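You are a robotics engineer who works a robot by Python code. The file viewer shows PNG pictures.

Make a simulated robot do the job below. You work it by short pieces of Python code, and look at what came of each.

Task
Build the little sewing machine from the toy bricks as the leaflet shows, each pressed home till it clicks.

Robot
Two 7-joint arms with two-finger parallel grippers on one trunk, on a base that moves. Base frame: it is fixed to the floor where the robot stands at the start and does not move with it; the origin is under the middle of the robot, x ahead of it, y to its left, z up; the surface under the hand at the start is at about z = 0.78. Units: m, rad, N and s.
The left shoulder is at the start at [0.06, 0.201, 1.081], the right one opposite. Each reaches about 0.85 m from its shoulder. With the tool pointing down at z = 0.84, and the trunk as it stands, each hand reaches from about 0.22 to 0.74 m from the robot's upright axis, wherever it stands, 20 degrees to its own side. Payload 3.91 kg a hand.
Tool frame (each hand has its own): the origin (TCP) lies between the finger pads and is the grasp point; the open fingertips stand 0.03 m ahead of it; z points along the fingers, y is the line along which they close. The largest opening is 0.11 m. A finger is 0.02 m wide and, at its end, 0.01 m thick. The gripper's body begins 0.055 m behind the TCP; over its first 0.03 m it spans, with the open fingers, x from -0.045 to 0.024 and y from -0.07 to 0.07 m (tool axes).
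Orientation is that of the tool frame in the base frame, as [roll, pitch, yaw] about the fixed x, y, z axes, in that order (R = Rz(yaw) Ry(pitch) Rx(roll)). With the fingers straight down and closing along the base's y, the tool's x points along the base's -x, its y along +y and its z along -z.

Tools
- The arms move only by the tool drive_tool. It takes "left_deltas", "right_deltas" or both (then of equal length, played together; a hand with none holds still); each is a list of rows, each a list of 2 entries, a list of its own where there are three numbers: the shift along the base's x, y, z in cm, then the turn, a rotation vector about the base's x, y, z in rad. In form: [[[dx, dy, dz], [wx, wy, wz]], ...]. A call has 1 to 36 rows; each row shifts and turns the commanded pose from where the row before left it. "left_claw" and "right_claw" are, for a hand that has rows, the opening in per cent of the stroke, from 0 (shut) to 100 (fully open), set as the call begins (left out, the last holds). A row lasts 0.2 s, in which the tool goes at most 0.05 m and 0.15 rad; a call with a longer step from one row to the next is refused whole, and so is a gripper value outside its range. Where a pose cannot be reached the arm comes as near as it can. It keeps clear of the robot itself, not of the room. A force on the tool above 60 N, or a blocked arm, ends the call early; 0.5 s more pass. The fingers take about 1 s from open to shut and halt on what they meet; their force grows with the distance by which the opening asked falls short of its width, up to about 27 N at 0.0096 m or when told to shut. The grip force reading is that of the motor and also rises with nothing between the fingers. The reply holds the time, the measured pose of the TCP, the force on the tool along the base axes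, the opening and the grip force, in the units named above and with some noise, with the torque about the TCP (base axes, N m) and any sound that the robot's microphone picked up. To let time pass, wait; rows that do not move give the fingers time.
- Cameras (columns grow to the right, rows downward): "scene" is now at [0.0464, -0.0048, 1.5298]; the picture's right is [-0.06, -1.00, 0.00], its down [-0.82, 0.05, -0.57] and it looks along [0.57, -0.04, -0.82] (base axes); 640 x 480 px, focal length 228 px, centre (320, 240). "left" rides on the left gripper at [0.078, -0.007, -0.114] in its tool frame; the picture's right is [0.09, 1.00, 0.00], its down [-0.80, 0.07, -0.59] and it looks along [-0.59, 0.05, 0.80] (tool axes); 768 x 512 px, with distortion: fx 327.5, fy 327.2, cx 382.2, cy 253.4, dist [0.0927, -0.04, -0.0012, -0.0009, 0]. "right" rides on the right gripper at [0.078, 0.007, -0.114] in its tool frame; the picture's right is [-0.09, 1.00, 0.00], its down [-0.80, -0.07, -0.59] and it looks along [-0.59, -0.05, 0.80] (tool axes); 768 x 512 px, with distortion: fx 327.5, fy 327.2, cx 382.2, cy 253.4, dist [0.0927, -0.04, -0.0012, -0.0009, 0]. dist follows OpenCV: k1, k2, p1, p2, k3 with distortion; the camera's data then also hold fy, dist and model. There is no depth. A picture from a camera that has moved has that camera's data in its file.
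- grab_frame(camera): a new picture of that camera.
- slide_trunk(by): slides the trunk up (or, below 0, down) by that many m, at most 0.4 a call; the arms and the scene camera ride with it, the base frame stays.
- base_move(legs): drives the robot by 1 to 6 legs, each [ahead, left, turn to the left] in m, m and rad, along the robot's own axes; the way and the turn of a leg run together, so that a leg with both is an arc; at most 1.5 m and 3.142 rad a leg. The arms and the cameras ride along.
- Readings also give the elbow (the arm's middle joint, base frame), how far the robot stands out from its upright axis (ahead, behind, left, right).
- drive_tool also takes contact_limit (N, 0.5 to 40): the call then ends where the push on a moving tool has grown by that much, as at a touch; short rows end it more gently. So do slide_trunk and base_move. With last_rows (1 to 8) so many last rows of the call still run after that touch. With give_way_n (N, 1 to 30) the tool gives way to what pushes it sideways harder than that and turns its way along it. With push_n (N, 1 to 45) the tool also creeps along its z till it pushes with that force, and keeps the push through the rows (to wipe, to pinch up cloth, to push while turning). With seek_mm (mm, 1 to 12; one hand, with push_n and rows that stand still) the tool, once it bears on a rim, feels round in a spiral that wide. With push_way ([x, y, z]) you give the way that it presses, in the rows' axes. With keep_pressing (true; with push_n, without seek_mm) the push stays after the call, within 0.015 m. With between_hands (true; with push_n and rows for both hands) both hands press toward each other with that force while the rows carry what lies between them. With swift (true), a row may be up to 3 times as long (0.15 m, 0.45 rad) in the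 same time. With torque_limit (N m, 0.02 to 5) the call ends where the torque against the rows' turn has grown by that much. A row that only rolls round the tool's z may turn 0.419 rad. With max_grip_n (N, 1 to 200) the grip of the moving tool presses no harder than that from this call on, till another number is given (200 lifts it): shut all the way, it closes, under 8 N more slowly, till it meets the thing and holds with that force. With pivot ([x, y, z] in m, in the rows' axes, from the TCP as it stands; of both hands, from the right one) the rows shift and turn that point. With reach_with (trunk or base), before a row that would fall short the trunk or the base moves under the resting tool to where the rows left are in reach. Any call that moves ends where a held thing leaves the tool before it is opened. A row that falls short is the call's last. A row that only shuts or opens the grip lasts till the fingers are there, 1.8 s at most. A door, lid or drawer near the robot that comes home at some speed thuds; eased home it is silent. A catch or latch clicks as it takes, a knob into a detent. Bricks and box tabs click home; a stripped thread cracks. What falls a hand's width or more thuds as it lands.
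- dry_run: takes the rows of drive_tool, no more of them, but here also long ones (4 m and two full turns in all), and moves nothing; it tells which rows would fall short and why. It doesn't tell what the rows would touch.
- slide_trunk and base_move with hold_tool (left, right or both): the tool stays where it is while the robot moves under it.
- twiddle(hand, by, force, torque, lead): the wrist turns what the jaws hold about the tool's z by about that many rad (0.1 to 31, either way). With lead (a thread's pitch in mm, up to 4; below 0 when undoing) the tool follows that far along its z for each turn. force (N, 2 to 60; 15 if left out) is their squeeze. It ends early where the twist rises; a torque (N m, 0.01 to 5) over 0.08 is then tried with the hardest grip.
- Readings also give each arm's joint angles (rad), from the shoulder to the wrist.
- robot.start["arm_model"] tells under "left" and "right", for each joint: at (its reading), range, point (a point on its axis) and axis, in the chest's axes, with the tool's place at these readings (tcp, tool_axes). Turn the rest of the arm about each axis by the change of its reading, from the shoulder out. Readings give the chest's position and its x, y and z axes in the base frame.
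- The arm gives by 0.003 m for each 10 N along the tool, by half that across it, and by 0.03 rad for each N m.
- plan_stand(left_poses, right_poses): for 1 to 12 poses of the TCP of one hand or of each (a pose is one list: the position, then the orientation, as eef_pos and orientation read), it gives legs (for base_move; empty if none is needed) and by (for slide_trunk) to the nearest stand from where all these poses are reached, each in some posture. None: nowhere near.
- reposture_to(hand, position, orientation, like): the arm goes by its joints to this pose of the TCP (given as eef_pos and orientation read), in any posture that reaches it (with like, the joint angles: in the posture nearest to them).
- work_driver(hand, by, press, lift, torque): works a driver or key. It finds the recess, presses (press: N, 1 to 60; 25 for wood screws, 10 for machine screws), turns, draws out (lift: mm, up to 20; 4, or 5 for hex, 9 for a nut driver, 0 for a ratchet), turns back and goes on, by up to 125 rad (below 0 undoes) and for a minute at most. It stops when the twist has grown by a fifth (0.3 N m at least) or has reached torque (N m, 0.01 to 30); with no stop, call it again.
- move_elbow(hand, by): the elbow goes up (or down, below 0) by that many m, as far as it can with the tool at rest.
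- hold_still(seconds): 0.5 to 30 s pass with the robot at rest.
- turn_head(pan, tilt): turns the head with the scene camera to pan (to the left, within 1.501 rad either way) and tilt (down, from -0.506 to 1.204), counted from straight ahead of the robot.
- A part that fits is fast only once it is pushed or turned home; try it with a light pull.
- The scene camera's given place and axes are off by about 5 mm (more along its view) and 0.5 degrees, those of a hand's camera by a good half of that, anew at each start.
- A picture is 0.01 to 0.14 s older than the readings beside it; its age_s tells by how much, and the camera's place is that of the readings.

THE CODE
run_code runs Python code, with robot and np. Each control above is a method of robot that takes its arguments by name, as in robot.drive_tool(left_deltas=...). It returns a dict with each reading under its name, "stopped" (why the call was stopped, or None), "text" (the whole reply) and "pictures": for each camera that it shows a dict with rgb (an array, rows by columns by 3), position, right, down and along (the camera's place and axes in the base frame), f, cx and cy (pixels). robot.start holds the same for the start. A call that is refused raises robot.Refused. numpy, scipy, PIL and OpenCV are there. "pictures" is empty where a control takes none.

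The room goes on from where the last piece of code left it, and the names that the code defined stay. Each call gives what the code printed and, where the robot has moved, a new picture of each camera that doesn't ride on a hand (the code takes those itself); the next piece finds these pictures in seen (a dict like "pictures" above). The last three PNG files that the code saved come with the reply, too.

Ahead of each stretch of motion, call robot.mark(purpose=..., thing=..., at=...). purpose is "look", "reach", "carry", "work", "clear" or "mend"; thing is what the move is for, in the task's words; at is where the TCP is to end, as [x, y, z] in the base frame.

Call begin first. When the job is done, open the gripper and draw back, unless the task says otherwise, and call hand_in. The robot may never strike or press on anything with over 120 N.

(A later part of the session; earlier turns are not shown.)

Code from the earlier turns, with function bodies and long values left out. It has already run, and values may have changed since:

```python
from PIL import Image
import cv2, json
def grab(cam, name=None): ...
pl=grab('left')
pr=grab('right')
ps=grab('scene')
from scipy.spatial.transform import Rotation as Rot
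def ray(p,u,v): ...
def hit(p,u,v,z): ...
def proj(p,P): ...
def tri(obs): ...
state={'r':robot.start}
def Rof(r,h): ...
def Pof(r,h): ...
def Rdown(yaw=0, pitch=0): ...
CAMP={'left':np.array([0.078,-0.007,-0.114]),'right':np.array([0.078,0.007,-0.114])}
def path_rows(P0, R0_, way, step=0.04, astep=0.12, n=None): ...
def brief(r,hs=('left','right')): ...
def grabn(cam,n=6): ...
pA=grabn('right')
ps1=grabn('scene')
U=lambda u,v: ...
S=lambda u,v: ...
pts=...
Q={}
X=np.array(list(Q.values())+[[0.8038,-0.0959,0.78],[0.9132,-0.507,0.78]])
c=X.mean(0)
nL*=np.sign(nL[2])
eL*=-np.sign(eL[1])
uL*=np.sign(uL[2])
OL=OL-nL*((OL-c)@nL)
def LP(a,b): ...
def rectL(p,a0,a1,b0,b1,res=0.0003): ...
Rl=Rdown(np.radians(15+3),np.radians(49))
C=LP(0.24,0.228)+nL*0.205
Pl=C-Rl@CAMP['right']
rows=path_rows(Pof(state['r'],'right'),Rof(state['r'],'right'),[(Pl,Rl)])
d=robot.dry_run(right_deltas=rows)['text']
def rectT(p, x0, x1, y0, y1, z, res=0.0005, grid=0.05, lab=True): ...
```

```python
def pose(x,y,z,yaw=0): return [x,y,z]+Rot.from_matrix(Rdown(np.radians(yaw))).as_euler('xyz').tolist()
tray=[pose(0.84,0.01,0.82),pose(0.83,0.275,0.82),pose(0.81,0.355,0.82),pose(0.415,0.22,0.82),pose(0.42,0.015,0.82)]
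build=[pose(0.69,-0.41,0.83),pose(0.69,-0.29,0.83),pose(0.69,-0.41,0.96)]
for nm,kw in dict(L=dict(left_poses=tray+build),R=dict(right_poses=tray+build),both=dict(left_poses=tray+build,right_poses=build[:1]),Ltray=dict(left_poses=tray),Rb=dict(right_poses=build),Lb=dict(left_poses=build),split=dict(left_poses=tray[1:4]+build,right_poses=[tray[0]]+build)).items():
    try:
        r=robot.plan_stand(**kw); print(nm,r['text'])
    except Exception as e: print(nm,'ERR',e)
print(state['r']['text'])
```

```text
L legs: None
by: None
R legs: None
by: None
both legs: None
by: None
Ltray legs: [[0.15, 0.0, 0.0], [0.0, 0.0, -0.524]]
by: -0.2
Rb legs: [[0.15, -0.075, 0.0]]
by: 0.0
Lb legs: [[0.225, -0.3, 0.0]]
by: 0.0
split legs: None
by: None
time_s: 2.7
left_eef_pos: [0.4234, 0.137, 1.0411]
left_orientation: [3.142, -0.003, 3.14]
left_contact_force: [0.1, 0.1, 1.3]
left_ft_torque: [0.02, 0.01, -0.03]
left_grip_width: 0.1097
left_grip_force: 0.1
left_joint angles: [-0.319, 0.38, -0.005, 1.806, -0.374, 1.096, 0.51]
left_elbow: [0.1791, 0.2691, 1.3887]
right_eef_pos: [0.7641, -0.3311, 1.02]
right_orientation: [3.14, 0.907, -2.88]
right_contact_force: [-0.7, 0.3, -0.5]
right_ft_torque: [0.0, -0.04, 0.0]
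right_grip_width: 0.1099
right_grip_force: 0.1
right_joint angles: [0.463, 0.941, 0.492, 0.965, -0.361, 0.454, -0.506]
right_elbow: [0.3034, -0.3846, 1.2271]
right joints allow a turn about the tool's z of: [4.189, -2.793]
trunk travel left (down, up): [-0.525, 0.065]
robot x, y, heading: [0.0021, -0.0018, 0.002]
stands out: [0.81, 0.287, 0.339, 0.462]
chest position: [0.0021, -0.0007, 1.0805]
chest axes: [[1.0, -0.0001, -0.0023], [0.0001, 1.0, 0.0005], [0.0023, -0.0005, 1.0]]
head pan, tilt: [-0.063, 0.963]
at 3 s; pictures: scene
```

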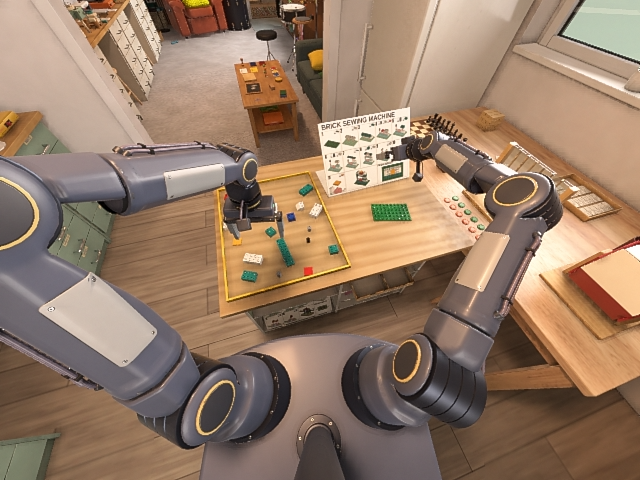

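```python
for x in (0.85,0.92,1.0,1.1,1.3):
    print(x,robot.plan_stand(left_poses=[pose(x,0.1,0.9)])['text'].replace('\n',' '))
AM=robot.start['arm_model']
def fk(h,q):
    m=AM[h]; R=np.eye(3); t=np.zeros(3); pts=[]; axs=[]
    for i in range(7):
        a=np.array(m['axis'][i]); a=a/np.linalg.norm(a); p=np.array(m['point'][i])
        pts.append(R@p+t); axs.append(R@a)
        Ri=Rot.from_rotvec(a*(q[i]-m['at'][i])).as_matrix()
        t=R@(p-Ri@p)+t; R=R@Ri
    return R@np.array(m['tcp'])+t, R@np.array(m['tool_axes']).T, np.array(pts), np.array(axs)
r=state['r']
P,R,pts,axs=fk('right',r['right_joint angles']); print(P+r['chest position'],r['right_eef_pos'],pts[3]+r['chest position'])
def ik(h,P,R,q0,it=60):
    q=np.array(q0,float); lim=np.array(AM[h]['range'])
    for _ in range(it):
        p,Rc,pts,axs=fk(h,q); e=np.r_[P-p,0.3*Rot.from_matrix(R@Rc.T).as_rotvec()]
        if np.linalg.norm(e)<2e-4: return q,True
        J=np.vstack([np.cross(axs,p-pts).T,0.3*axs.T])
        dq=J.T@np.linalg.solve(J@J.T+1e-4*np.eye(6),e); dq*=min(1,0.3/np.abs(dq).max())
        q=np.clip(q+dq,lim[:,0]+0.05,lim[:,1]-0.05)
    return q,False
print(np.linalg.norm(pts[3]-pts[1]),np.linalg.norm(pts[5]-pts[3]))
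for q4 in (0.035,0.3,0.5,0.7,1.0,2.5,2.65):
    q=np.array(AM['right']['at']); q[3]=q4; pts=fk('right',q)[2]; print(q4,np.linalg.norm(pts[5]-pts[1]))
```

```text
0.85 legs: [[0.15, 0.0, 0.0], [0.0, 0.0, -1.047]] by: 0.0
0.92 legs: [[0.15, 0.0, 0.0], [0.0, 0.0, -1.047]] by: 0.0
1.0 legs: [[0.525, 0.675, 0.0], [0.0, 0.0, -1.571]] by: 0.0
1.1 legs: [[0.825, 0.75, 0.0], [0.0, 0.0, -1.571]] by: 0.0
1.3 legs: [[1.2, 0.675, 0.0], [0.0, 0.0, -1.571]] by: 0.0
[ 0.7624 -0.3304  1.0224] [0.7641, -0.3311, 1.02] [ 0.3044 -0.3849  1.2264]
0.3380055310125156 0.3120239894354538
0.035 0.6499291744557836
0.3 0.6427338262652241
0.5 0.6298407535052954
0.7 0.610665962442268
1.0 0.5705639612743134
2.5 0.206394217892183
2.65 0.1601127373619829
at 3 s; pictures: scene
```

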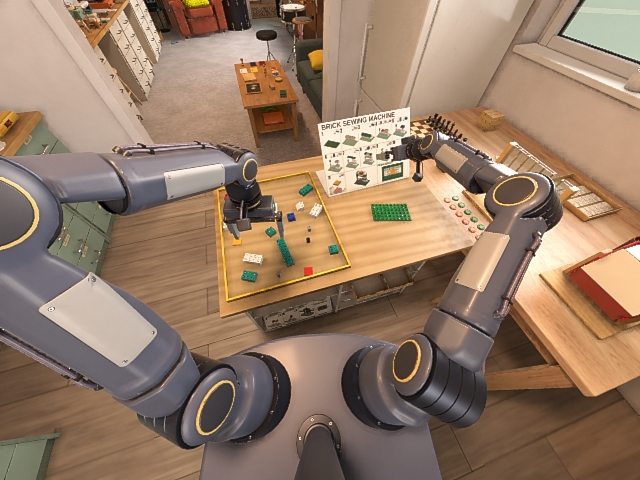

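```python
def Rz(a): return Rot.from_euler('z',a).as_matrix()
def test_stand(ax,ay,th,h,seq):
    r=state['r']; P=Pof(r,h); R=Rof(r,h); rows=[]
    for (x,y,z,yaw) in seq:
        P1=Rz(-th)@(np.array([x-ax,y-ay,z])); R1=Rdown(np.radians(yaw)-th)
        rows.append([((P1-P)*100).tolist(),Rot.from_matrix(R1@R.T).as_rotvec().tolist()]); P,R=P1,R1
    return robot.dry_run(**{f'{h}_deltas':rows})['text']
st=(0.17,-0.14,np.radians(-22))
for h,nm,seq in [
 ('left','W24a',[(0.485,0.215,0.92,-90),(0.485,0.215,0.815,-90),(0.485,0.215,0.92,-90),(0.71,-0.38,0.92,-90),(0.71,-0.38,0.82,-90)]),
 ('left','T23',[(0.415,0.22,0.92,-90),(0.415,0.22,0.815,-90),(0.415,0.22,0.92,-90),(0.69,-0.39,0.95,-90),(0.69,-0.39,0.86,-90)]),
 ('left','red',[(0.81,0.355,0.90,0),(0.81,0.355,0.815,0),(0.81,0.355,0.92,0),(0.69,-0.35,0.99,-90),(0.69,-0.35,0.93,-90)]),
 ('left','T24b',[(0.83,0.275,0.90,-80),(0.83,0.275,0.815,-80),(0.83,0.275,0.92,-80),(0.675,-0.38,0.9,0),(0.675,-0.38,0.82,0)]),
 ('left','plate',[(0.51,0.10,0.90,15),(0.51,0.10,0.812,15),(0.51,0.10,0.92,15),(0.69,-0.35,0.99,-90),(0.69,-0.35,0.9,-90)]),
 ('left','grey',[(0.41,0.118,0.90,0),(0.41,0.118,0.815,0)]),
 ('right','grey',[(0.41,0.118,0.92,90),(0.41,0.118,0.815,90),(0.41,0.118,0.92,90),(0.69,-0.29,0.95,90),(0.69,-0.29,0.84,90)]),
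 ('right','tile',[(0.42,0.015,0.92,0),(0.42,0.015,0.812,0),(0.42,0.015,0.92,0),(0.69,-0.33,0.95,90),(0.69,-0.33,0.84,90)]),
 ('right','plate',[(0.51,0.10,0.92,15),(0.51,0.10,0.812,15),(0.51,0.10,0.92,15),(0.69,-0.35,0.99,90),(0.69,-0.35,0.9,90)]),
 ]:
    print(h,nm,test_stand(*st,h,seq))
```

```text
left W24a every row is in reach
left T23 every row is in reach
left red every row is in reach
left T24b every row is in reach
left plate every row is in reach
left grey left hand would fall short: row 1, 2 (row 1: the arm would meet the robot's body; short by 0.107 m and 0.122 rad; another posture of the arm reaches the last pose; with reach_with the robot looks for a place from which the rows are in reach)
right grey right hand would fall short: row 1, 2, 3, 4, 5 (row 1: the arm would meet the robot's body; short by 0.178 m and 0.367 rad; another posture of the arm reaches the last pose; with reach_with the robot looks for a place from which the rows are in reach)
right tile right hand would fall short: row 1, 2, 3, 4, 5 (row 1: the arm would meet the other arm; short by 0.079 m and 0.087 rad; another posture of the arm reaches the last pose; with reach_with the robot looks for a place from which the rows are in reach)
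right plate right hand would fall short: row 1, 2, 3, 4 (row 1: the arm would meet the other arm; short by 0.387 m and 0.436 rad; another posture of the arm reaches the last pose; with reach_with the robot looks for a place from which the rows are in reach)
at 3 s; pictures: scene
```

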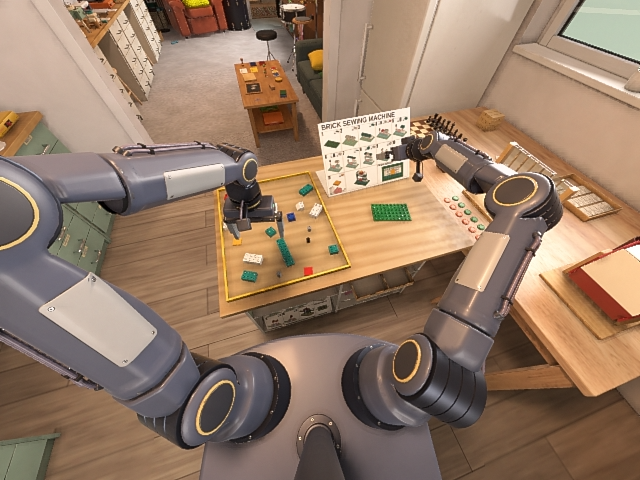

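```python
def drive(**kw):
    r=robot.drive_tool(**kw); state['r']=r; return r
def rows_for(h,way,**kw):
    r=state['r']; return path_rows(Pof(r,h),Rof(r,h),way,**kw)
def both_rows(wl,wr,**kw):
    n=max(len(rows_for('left',wl,**kw)),len(rows_for('right',wr,**kw)))
    return rows_for('left',wl,n=n,**kw),rows_for('right',wr,n=n,**kw)
Rl=Rdown(np.radians(19),np.radians(47))
C=LP(0.20,0.055)+nL*0.245; Pl=C-Rl@CAMP['right']; print(C,Pl)
PL=np.array([0.61,0.15,1.02])
a,b=both_rows([(PL,Rdown(0))],[(Pl,Rl)])
d=robot.dry_run(left_deltas=a,right_deltas=b)['text']; print(d)
if 'every row' in d:
    robot.mark(purpose='look',thing='leaflet',at=Pl.tolist())
    r=drive(left_deltas=a,right_deltas=b); brief(r)
    pB=grabn('right'); pl1=grabn('left')
    Image.fromarray(rectL(pB,-0.01,0.44,-0.01,0.22,0.00025)).save('a.png')
    Image.fromarray(rectT(pl1,0.5,1.0,-0.15,0.45,0.80,0.0005)).save('b.png')
```

```text
[ 0.6762 -0.3385  0.949 ] [ 0.8076 -0.3006  0.9283]
every row is in reach
t 5.2 stopped None
  left [0.6093, 0.1495, 1.0205] [-3.142, 0.004, 3.14] F [0.1, 1.4, -0.4] T [-0.05, -0.01, 0.0] w 0.1097 gf 0.1
  right [0.8068, -0.3017, 0.9302] [3.134, 0.826, -2.812] F [0.0, 0.2, -0.7] T [0.04, 0.0, -0.02] w 0.1099 gf 0.1
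at 5 s; pictures: scene, a.png, b.png
```

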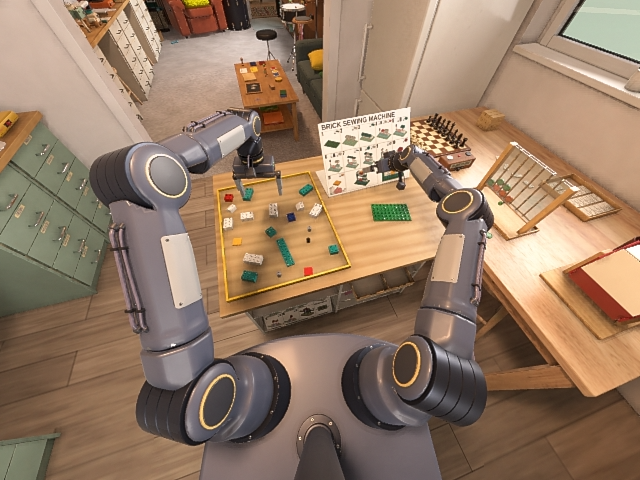

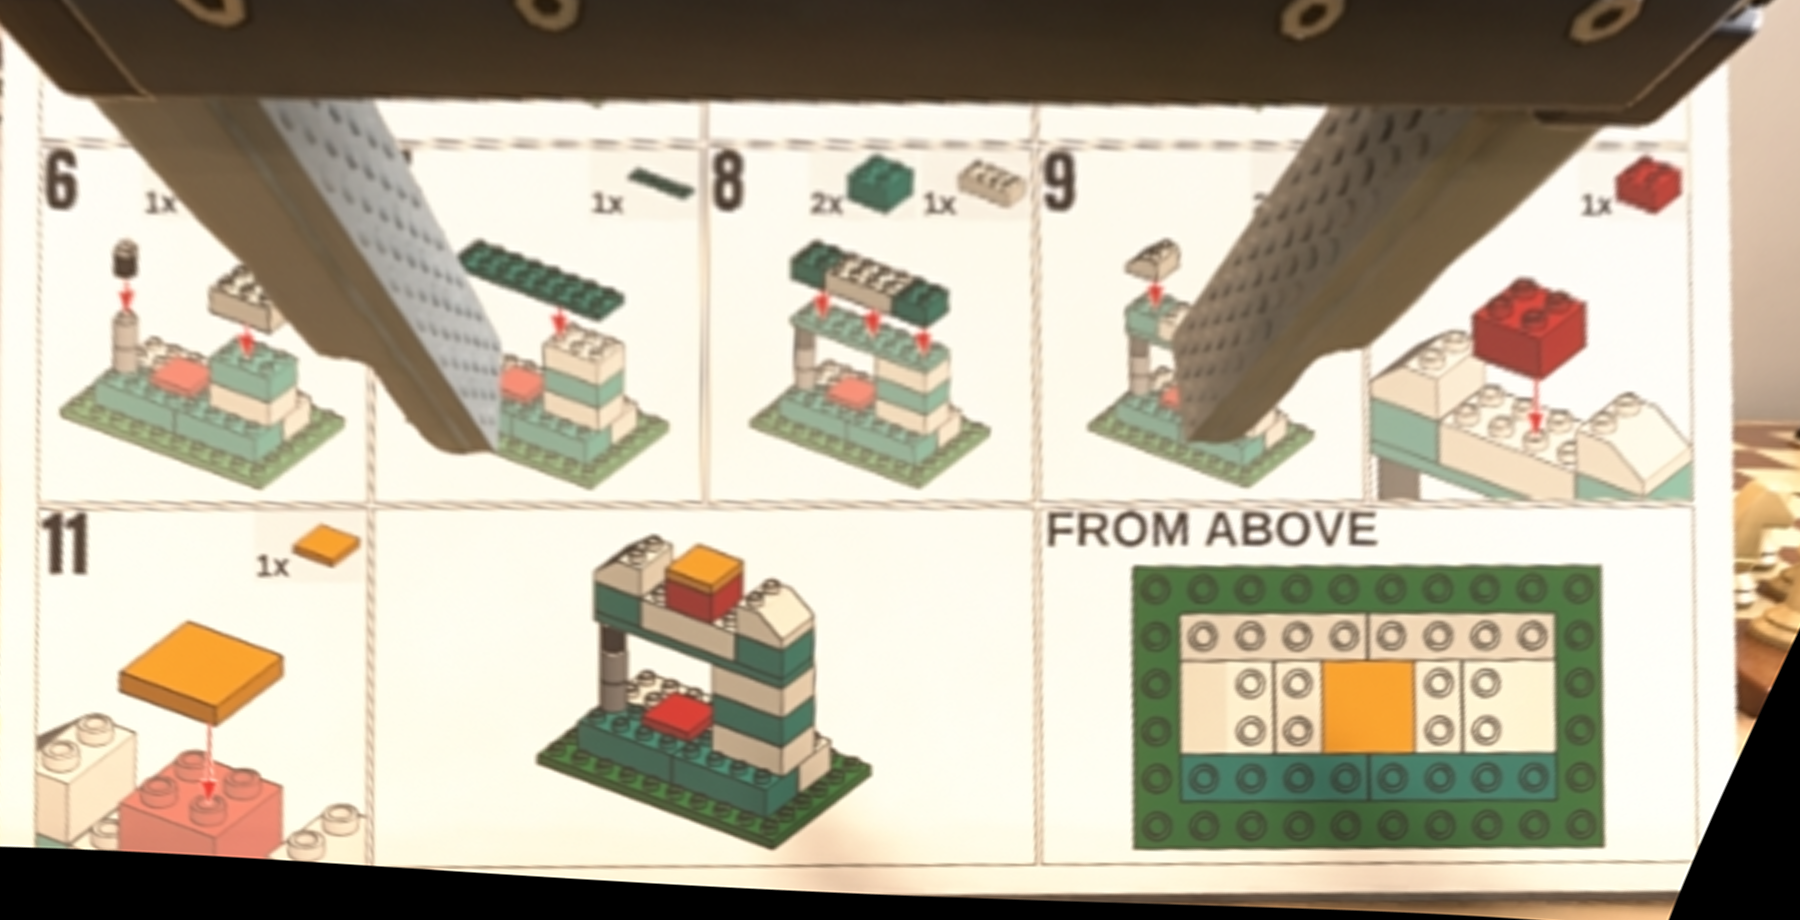

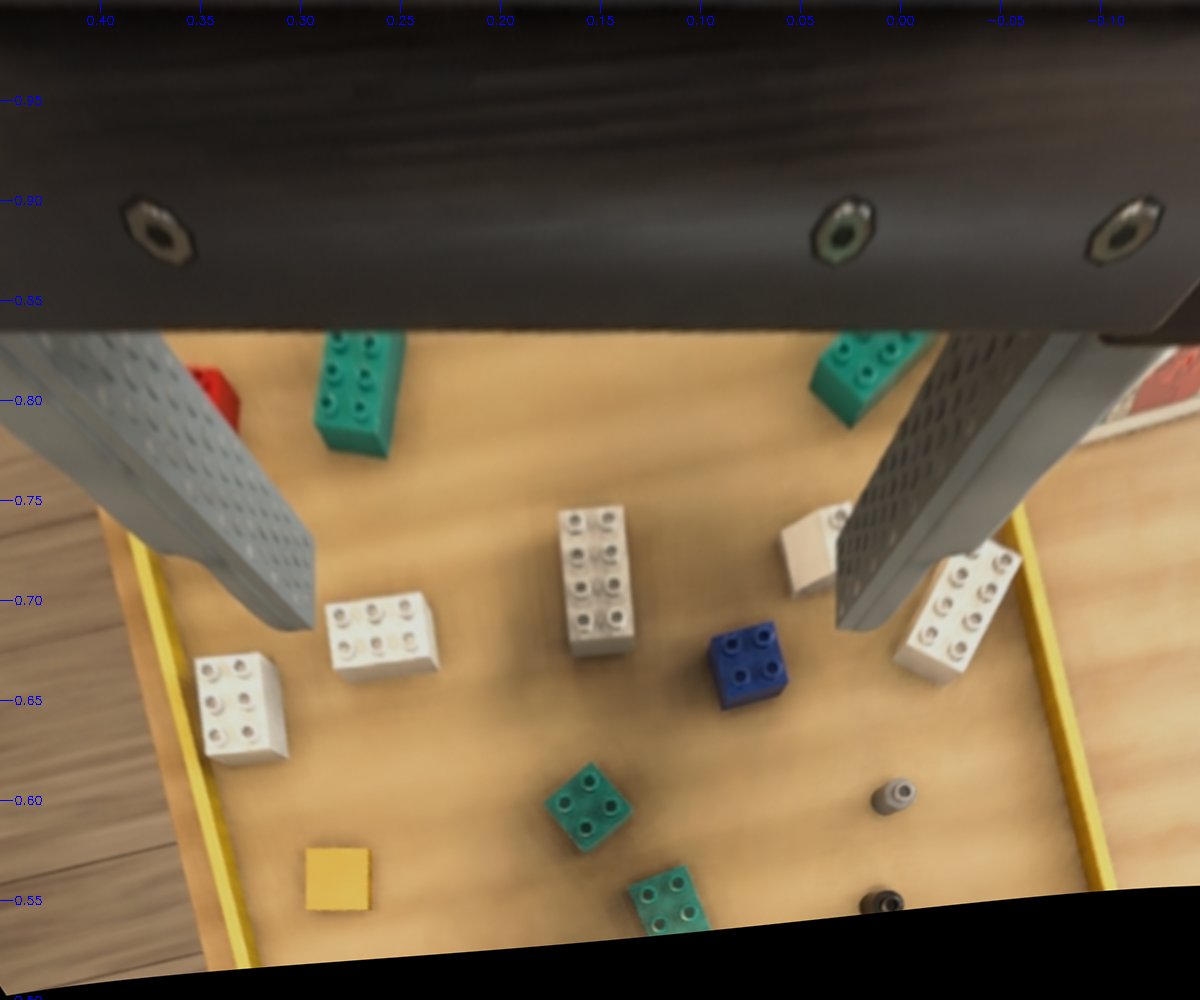

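```python
Image.fromarray(rectL(pB,0.115,0.22,0.0,0.095,0.0001)).save('a.png')
Rp=Rdown(np.radians(22),np.radians(46)); C=np.array([0.40,-0.47,0.975]); Pp=C-Rp@CAMP['right']; print(Pp)
rows=rows_for('right',[(Pp,Rp)])
d=robot.dry_run(right_deltas=rows)['text']; print(d)
ax,ay,th=st
P1=Rz(-th)@(Pp-[ax,ay,0]); R1=Rz(-th)@Rp
print(robot.dry_run(right_deltas=rows+[[((P1-Pp)*100).tolist(),[0,0,-th]]])['text'])
if 'every row' in d:
    robot.mark(purpose='clear',thing='leaflet',at=Pp.tolist())
    r=drive(right_deltas=rows); brief(r)
    pC=grabn('right'); ps2=grabn('scene')
    Image.fromarray(pC['rgb'][::-1,::-1]).resize((1536,1024),Image.LANCZOS).save('b.png')
```

```text
[ 0.5289 -0.4255  0.9519]
every row is in reach
every row is in reach
t 7.4 stopped None
  left [0.61, 0.1479, 1.0202] [-3.142, 0.002, 3.14] F [-0.3, -0.3, 0.1] T [0.03, -0.02, 0.02] w 0.1097 gf 0.2
  right [0.5279, -0.4231, 0.9514] [-3.133, 0.801, -2.755] F [0.1, -0.5, -0.1] T [0.04, 0.02, 0.01] w 0.1099 gf 0.1
at 7 s; pictures: scene, a.png, b.png
```

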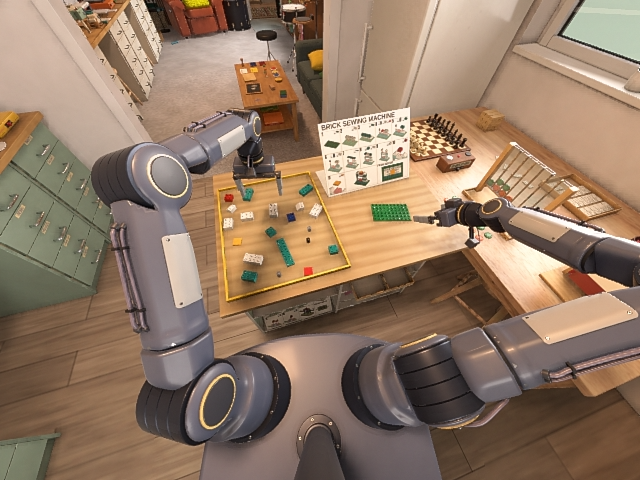

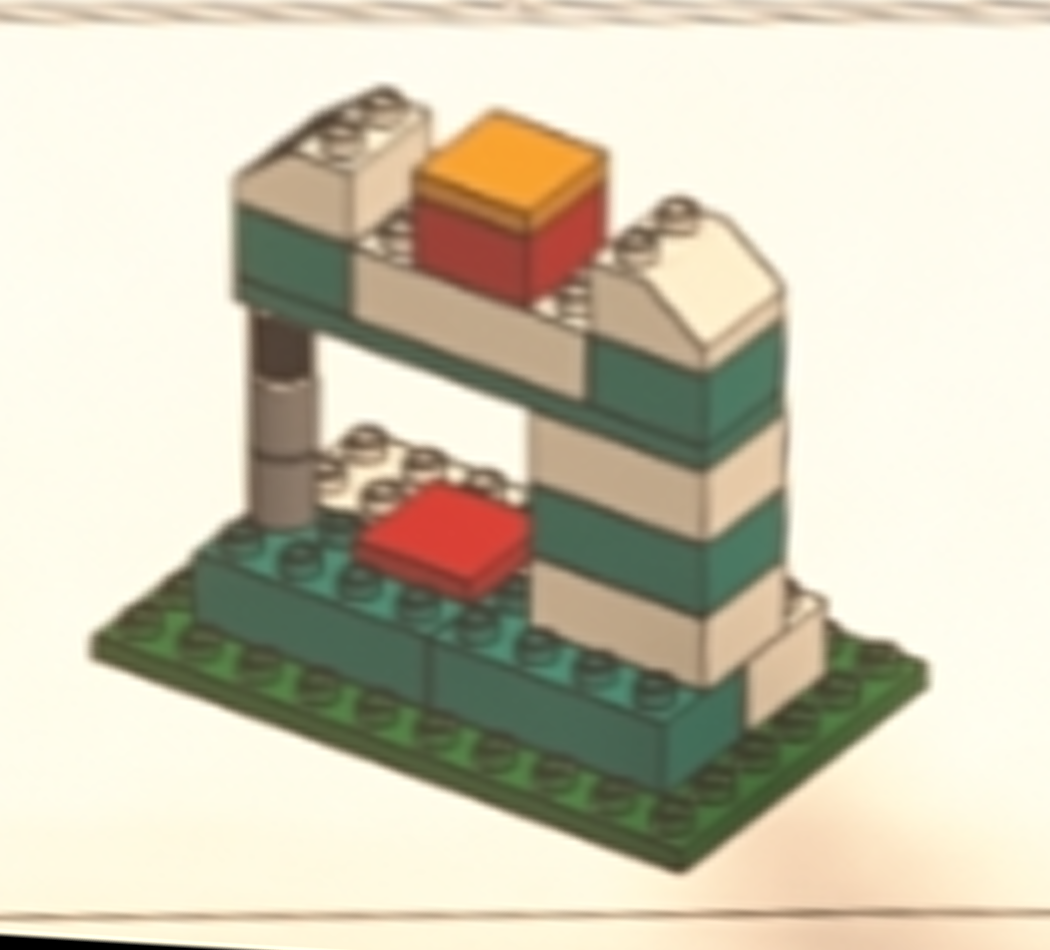

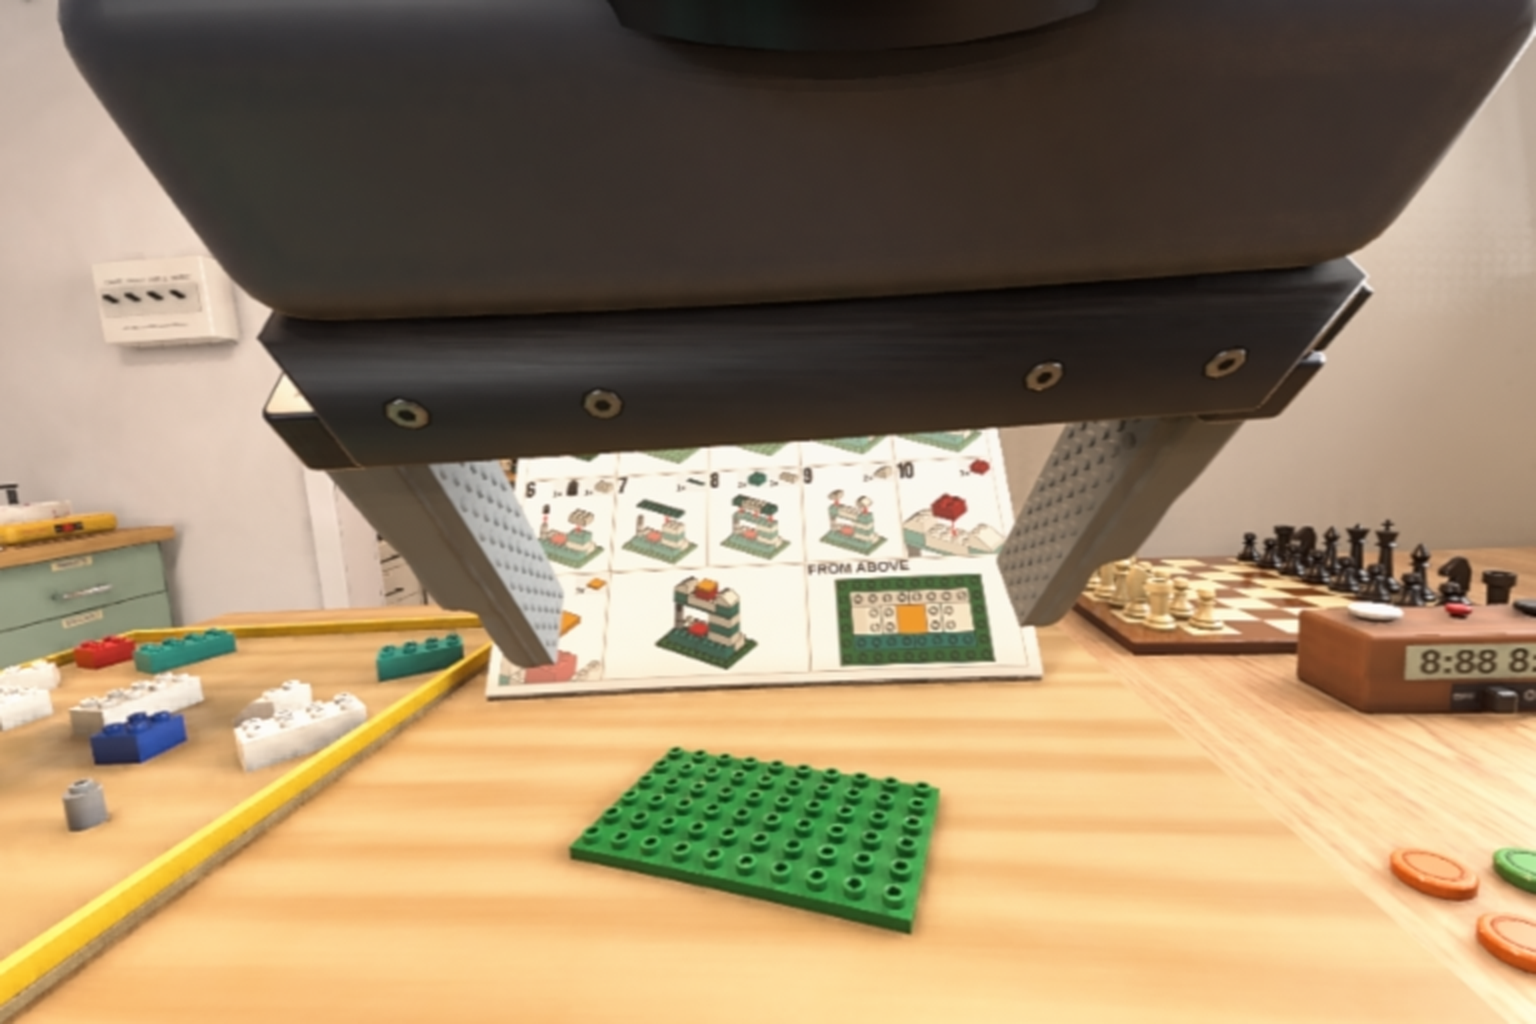

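```python
print(state['r']['text'])
# right-table things
for n,(u,v) in dict(loomL=(507,240),loomR=(560,215),box=(545,275),edge=(590,395),edge2=(500,320)).items(): print(n,hit(ps,u,v,0.78))
print(tri([(ps,511,140),(pA,*U(1535,600))]))
for h,P,R in (('right',Pp,Rp),('left',PL,Rdown(0))):
    q=np.array(state['r'][f'{h}_joint angles'])
    for s in np.linspace(0,1,6):
        a=np.array([ax*s,ay*s,1.0807]); q,ok=ik(h,Rz(-th*s)@(P-a),Rz(-th*s)@R,q)
        print(h,ok,q,Rz(th*s)@fk(h,q)[2][3]+a)
```

```text
time_s: 7.4
left_eef_pos: [0.61, 0.1479, 1.0202]
left_orientation: [-3.142, 0.002, 3.14]
left_contact_force: [-0.3, -0.3, 0.1]
left_ft_torque: [0.03, -0.02, 0.02]
left_grip_width: 0.1097
left_grip_force: 0.2
left_joint angles: [-0.187, 0.874, -0.021, 1.018, -0.339, 1.321, 0.269]
left_elbow: [0.3135, 0.2302, 1.3018]
right_eef_pos: [0.5279, -0.4231, 0.9514]
right_orientation: [-3.133, 0.801, -2.755]
right_contact_force: [0.1, -0.5, -0.1]
right_ft_torque: [0.04, 0.02, 0.01]
right_grip_width: 0.1099
right_grip_force: 0.1
right_joint angles: [1.295, 0.702, 0.93, 1.702, -0.304, 0.358, -0.944]
right_elbow: [0.118, -0.4874, 1.2524]
right joints allow a turn about the tool's z of: [5.061, -2.618]
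trunk travel left (down, up): [-0.525, 0.065]
robot x, y, heading: [0.0021, -0.0018, 0.002]
stands out: [0.655, 0.287, 0.296, 0.555]
chest position: [0.0021, -0.0008, 1.0811]
chest axes: [[1.0, 0.0002, -0.0021], [-0.0001, 1.0, 0.0011], [0.0021, -0.0011, 1.0]]
head pan, tilt: [-0.063, 0.963]
loomL [ 0.5177 -0.7865  0.78  ]
loomR [ 0.6309 -1.0863  0.78  ]
box [ 0.3594 -0.8419  0.78  ]
edge [ 0.0058 -0.7391  0.78  ]
edge2 [ 0.2152 -0.5972  0.78  ]
[ 0.7289 -0.5594  1.0605]
right True [ 1.2869  0.7181  0.9277  1.6748 -0.3044  0.38   -0.9475] [ 0.1202 -0.4892  1.247 ]
right True [ 1.1968  0.6698  0.8926  1.8131 -0.3181  0.2835 -0.8923] [ 0.1316 -0.5127  1.263 ]
right True [ 1.0846  0.6242  0.8425  1.9391 -0.3285  0.1895 -0.837 ] [ 0.1461 -0.5331  1.2789]
right True [ 0.9478  0.5816  0.7755  2.0551 -0.3318  0.0966 -0.785 ] [ 0.1633 -0.5502  1.2948]
right True [ 0.7855  0.5444  0.692   2.1626 -0.3215  0.0044 -0.7424] [ 0.183  -0.5642  1.3104]
right True [ 0.6023  0.5164  0.599   2.2628 -0.2899 -0.0867 -0.7173] [ 0.2046 -0.5757  1.3249]
left True [-0.1842  0.8932 -0.0208  0.9879 -0.3377  1.3376  0.2625] [0.3167 0.2289 1.2971]
left True [-0.0894  0.6908 -0.05    1.2726 -0.3393  1.2185  0.252 ] [0.3264 0.2231 1.3327]
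left True [ 0.0086  0.5085 -0.0867  1.4995 -0.3405  1.1299  0.2157] [0.3342 0.2105 1.3582]
left True [ 0.1117  0.3379 -0.1338  1.6852 -0.3404  1.0639  0.1523] [0.3403 0.1915 1.3765]
left True [ 0.2208  0.1758 -0.1963  1.8367 -0.3388  1.0163  0.0585] [0.3451 0.1656 1.3893]
left True [ 0.3341  0.0248 -0.2816  1.9536 -0.3357  0.985  -0.069 ] [0.3507 0.1321 1.3975]
at 7 s; pictures: none, as the robot has not moved
```

```python
robot.mark(purpose='reach',thing='white 2x4 brick',at=PL.tolist())
r=robot.base_move(legs=[[0,0,-0.384],[0.2075,-0.065,0]],hold_tool='both'); state['r']=r; print(r['text'])
```

```text
time_s: 15.7
left_eef_pos: [0.6105, 0.1483, 1.0198]
left_orientation: [-3.142, 0.004, -3.141]
left_contact_force: [0.0, 0.1, -0.8]
left_ft_torque: [-0.01, 0.02, -0.02]
left_grip_width: 0.1097
left_grip_force: 0.1
left_joint angles: [0.318, 0.019, -0.291, 1.963, -0.337, 0.976, -0.063]
left_elbow: [0.3517, 0.1337, 1.3985]
right_eef_pos: [0.5297, -0.4235, 0.9528]
right_orientation: [-3.132, 0.797, -2.756]
right_contact_force: [-0.5, 0.2, 0.2]
right_ft_torque: [0.03, -0.01, -0.02]
right_grip_width: 0.1099
right_grip_force: 0.1
right_joint angles: [0.565, 0.496, 0.56, 2.272, -0.363, -0.101, -0.627]
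right_elbow: [0.2085, -0.5658, 1.3286]
trunk travel left (down, up): [-0.526, 0.064]
robot x, y, heading: [0.1707, -0.1371, -0.383]
stands out: [0.506, 0.287, 0.5, 0.459]
chest position: [0.1704, -0.1386, 1.0819]
chest axes: [[0.9283, -0.3718, -0.0013], [0.3718, 0.9283, -0.0003], [0.0013, -0.0003, 1.0]]
head pan, tilt: [-0.063, 0.963]
at 16 s; pictures: scene
```

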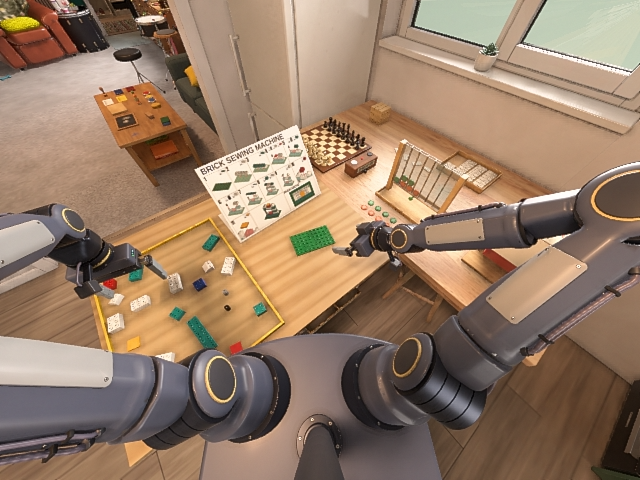

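```python
import time
r=robot.grab_frame(camera='left'); print([k for k in r])
def snap(cam,n=8):
    rs=[robot.grab_frame(camera=cam) for _ in range(n)]
    ps_=[r['pictures'][cam] for r in rs]
    p=dict(ps_[-1]); p['img']=np.mean([q['rgb'].astype(np.float32) for q in ps_],0); p['rgb']=p['img'].round().astype(np.uint8)
    for k in('position','right','down','along'): p[k]=np.mean([q[k] for q in ps_],0)
    p['sd']=np.std([q['position'] for q in ps_],0); p['cam']=cam
    if f'{cam}_eef_pos' in rs[0]:
        p['P']=np.mean([Pof(r,cam) for r in rs],0); p['R']=Rot.from_matrix([Rof(r,cam) for r in rs]).mean().as_matrix()
        p['w']=np.mean([r[f'{cam}_grip_width'] for r in rs]); p['sdP']=np.std([Pof(r,cam) for r in rs],0)
    return p
pl2=snap('left'); print({k:v for k,v in pl2.items() if k not in('rgb','img')})
P=np.array([0.715,0.152,0.875])
robot.mark(purpose='reach',thing='white 2x4 brick',at=[0.715,0.152,0.815])
r=drive(left_deltas=rows_for('left',[(P,Rdown(np.radians(4)))]),left_claw=50); brief(r,['left'])
pl3=snap('left'); print({k:v for k,v in pl3.items() if k not in('rgb','img')})
Image.fromarray(pl3['rgb']).resize((1536,1024),Image.LANCZOS).save('a.png')
```

```text
['stopped', 'text', 'taken', 'pictures']
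{'position': array([0.5315, 0.1434, 1.1339]), 'right': array([-0.0876,  0.9961,  0.    ]), 'down': array([0.7998, 0.0704, 0.5961]), 'along': array([ 0.5939,  0.0522, -0.8028]), 'f': 327.5, 'cx': 382.2, 'cy': 253.4, 'fy': 327.2, 'dist': array([ 0.0927, -0.04  , -0.0012, -0.0009,  0.    ]), 'model': 'radial', 'age_s': 0.035, 'sd': array([0., 0., 0.]), 'cam': 'left'}
t 18.0 stopped None
  left [0.7149, 0.1514, 0.8746] [-3.138, 0.001, -3.069] F [0.1, -0.8, -0.2] T [-0.02, -0.02, -0.01] w 0.0552 gf 0.1
{'position': array([0.6376, 0.1402, 0.9911]), 'right': array([-0.1604,  0.987 , -0.0018]), 'down': array([0.7935, 0.13  , 0.5945]), 'along': array([ 0.587 ,  0.0939, -0.8041]), 'f': 327.5, 'cx': 382.2, 'cy': 253.4, 'fy': 327.2, 'dist': array([ 0.0927, -0.04  , -0.0012, -0.0009,  0.    ]), 'model': 'radial', 'age_s': 0.046, 'sd': array([0., 0., 0.]), 'cam': 'left'}
at 18 s; pictures: scene, a.png
```

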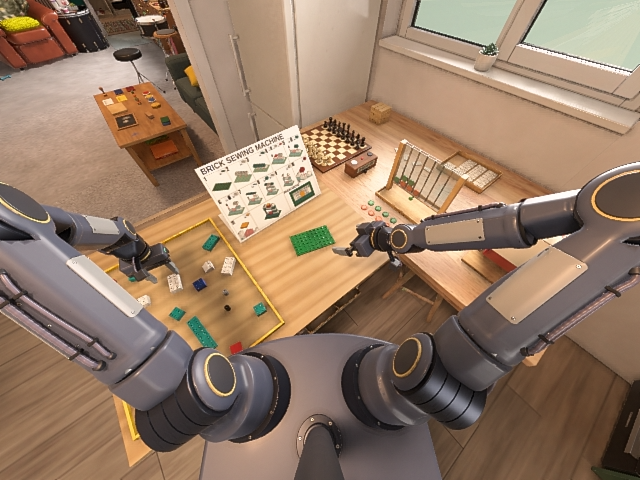

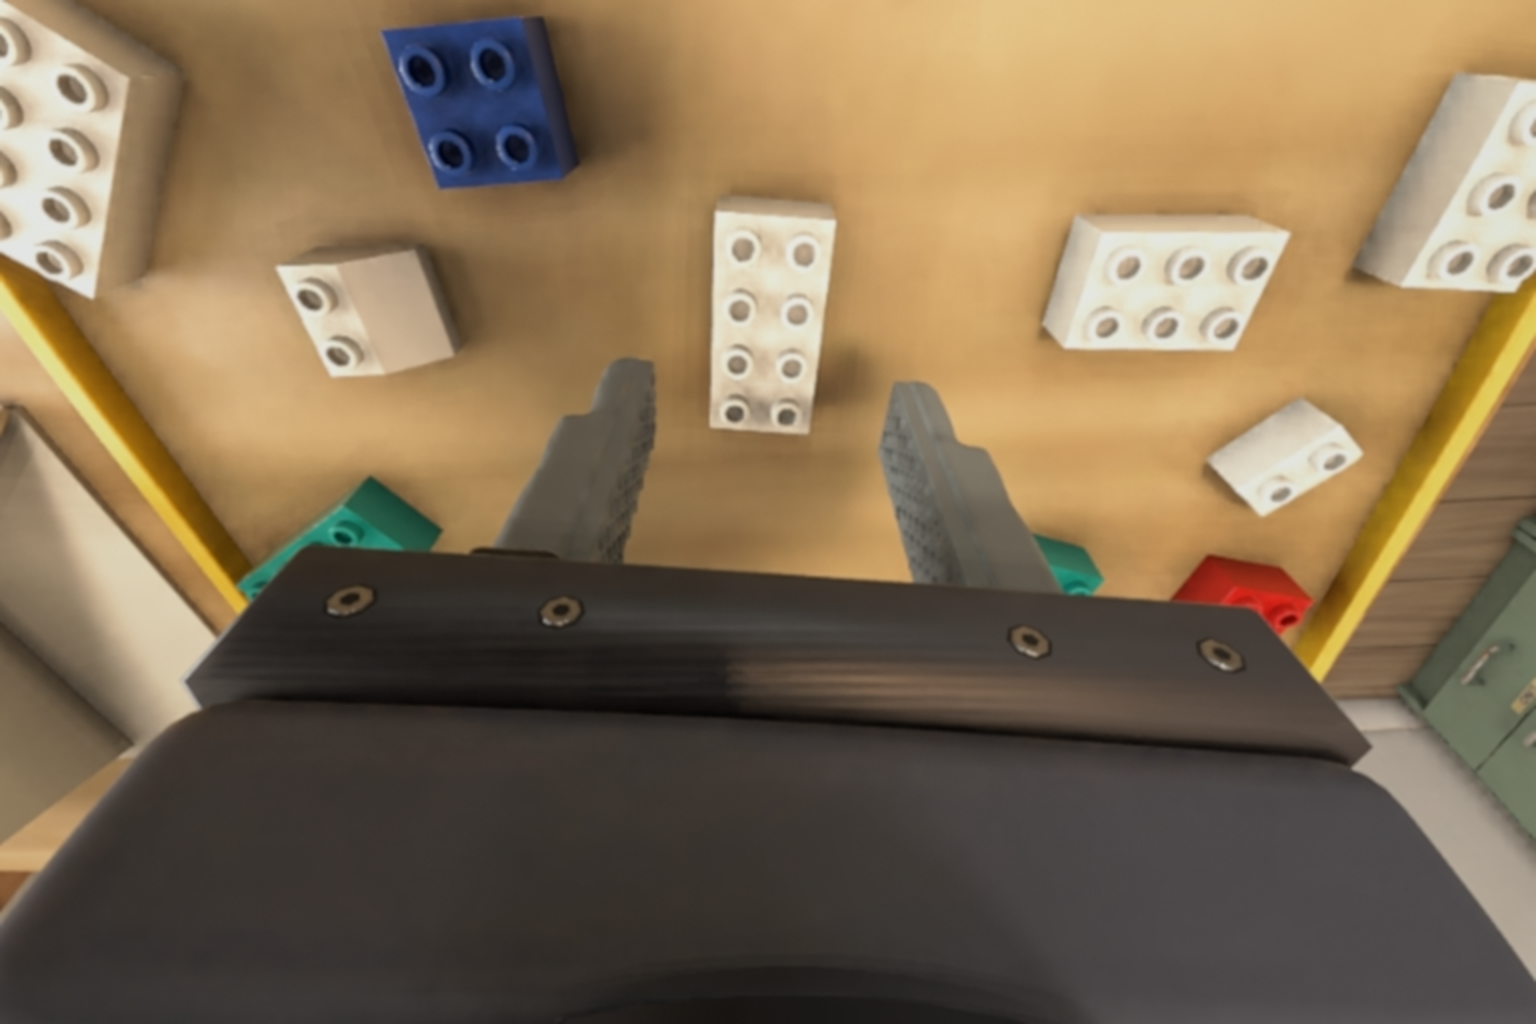

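```python
r=robot.grab_frame(camera='left'); print(r['text'], r['taken'])
rr=state['r']; print(Pof(rr,'left')+Rof(rr,'left')@CAMP['left'], r['pictures']['left']['position'])
def camM(p): return np.array([p['right'],p['down'],p['along']]).T
for p,rd in ((pl,robot.start),(pl3,rr)):
    print(Rof(rd,'left').T@camM(p), Rof(rd,'left').T@(p['position']-Pof(rd,'left')))
print(rr['text'])
def crop(p,u0,v0,u1,v1,s,name):
    Image.fromarray(p['rgb'][v0:v1,u0:u1]).resize(((u1-u0)*s,(v1-v0)*s),Image.BICUBIC).save(name)
crop(pl3,290,85,500,295,6,'a.png')
crop(pl3,120,0,310,200,6,'b.png')
```

```text
taken 
[0.6375 0.1392 0.9885] [0.6376 0.1402 0.9911]
[[ 0.0898 -0.8003 -0.5929]
 [ 0.996   0.0721  0.0535]
 [-0.0001 -0.5953  0.8035]] [ 0.0804 -0.008  -0.1141]
[[ 0.0884 -0.8014 -0.5915]
 [ 0.996   0.07    0.054 ]
 [-0.0019 -0.594   0.8045]] [ 0.0778 -0.006  -0.1166]
time_s: 18.0
left_eef_pos: [0.7149, 0.1514, 0.8746]
left_orientation: [-3.138, 0.001, -3.069]
left_contact_force: [0.1, -0.8, -0.2]
left_ft_torque: [-0.02, -0.02, -0.01]
left_grip_width: 0.0552
left_grip_force: 0.1
left_joint angles: [0.44, 0.572, -0.284, 1.688, -0.185, 0.688, -0.079]
left_elbow: [0.5157, 0.1233, 1.3243]
right_eef_pos: [0.5297, -0.4233, 0.9527]
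right_orientation: [-3.135, 0.796, -2.756]
right_contact_force: [-0.4, 0.1, -0.5]
right_ft_torque: [-0.04, -0.02, -0.01]
right_grip_width: 0.1099
right_grip_force: 0.0
right_joint angles: [0.567, 0.496, 0.562, 2.274, -0.363, -0.101, -0.628]
right_elbow: [0.2085, -0.5685, 1.3318]
left joints allow a turn about the tool's z of: [3.491, -4.014]
trunk travel left (down, up): [-0.526, 0.064]
robot x, y, heading: [0.1706, -0.137, -0.383]
stands out: [0.506, 0.287, 0.533, 0.459]
chest position: [0.1708, -0.1385, 1.0819]
chest axes: [[0.9283, -0.3718, -0.0017], [0.3718, 0.9283, -0.0004], [0.0017, -0.0003, 1.0]]
head pan, tilt: [-0.063, 0.963]
at 18 s; pictures: a.png, b.png
```

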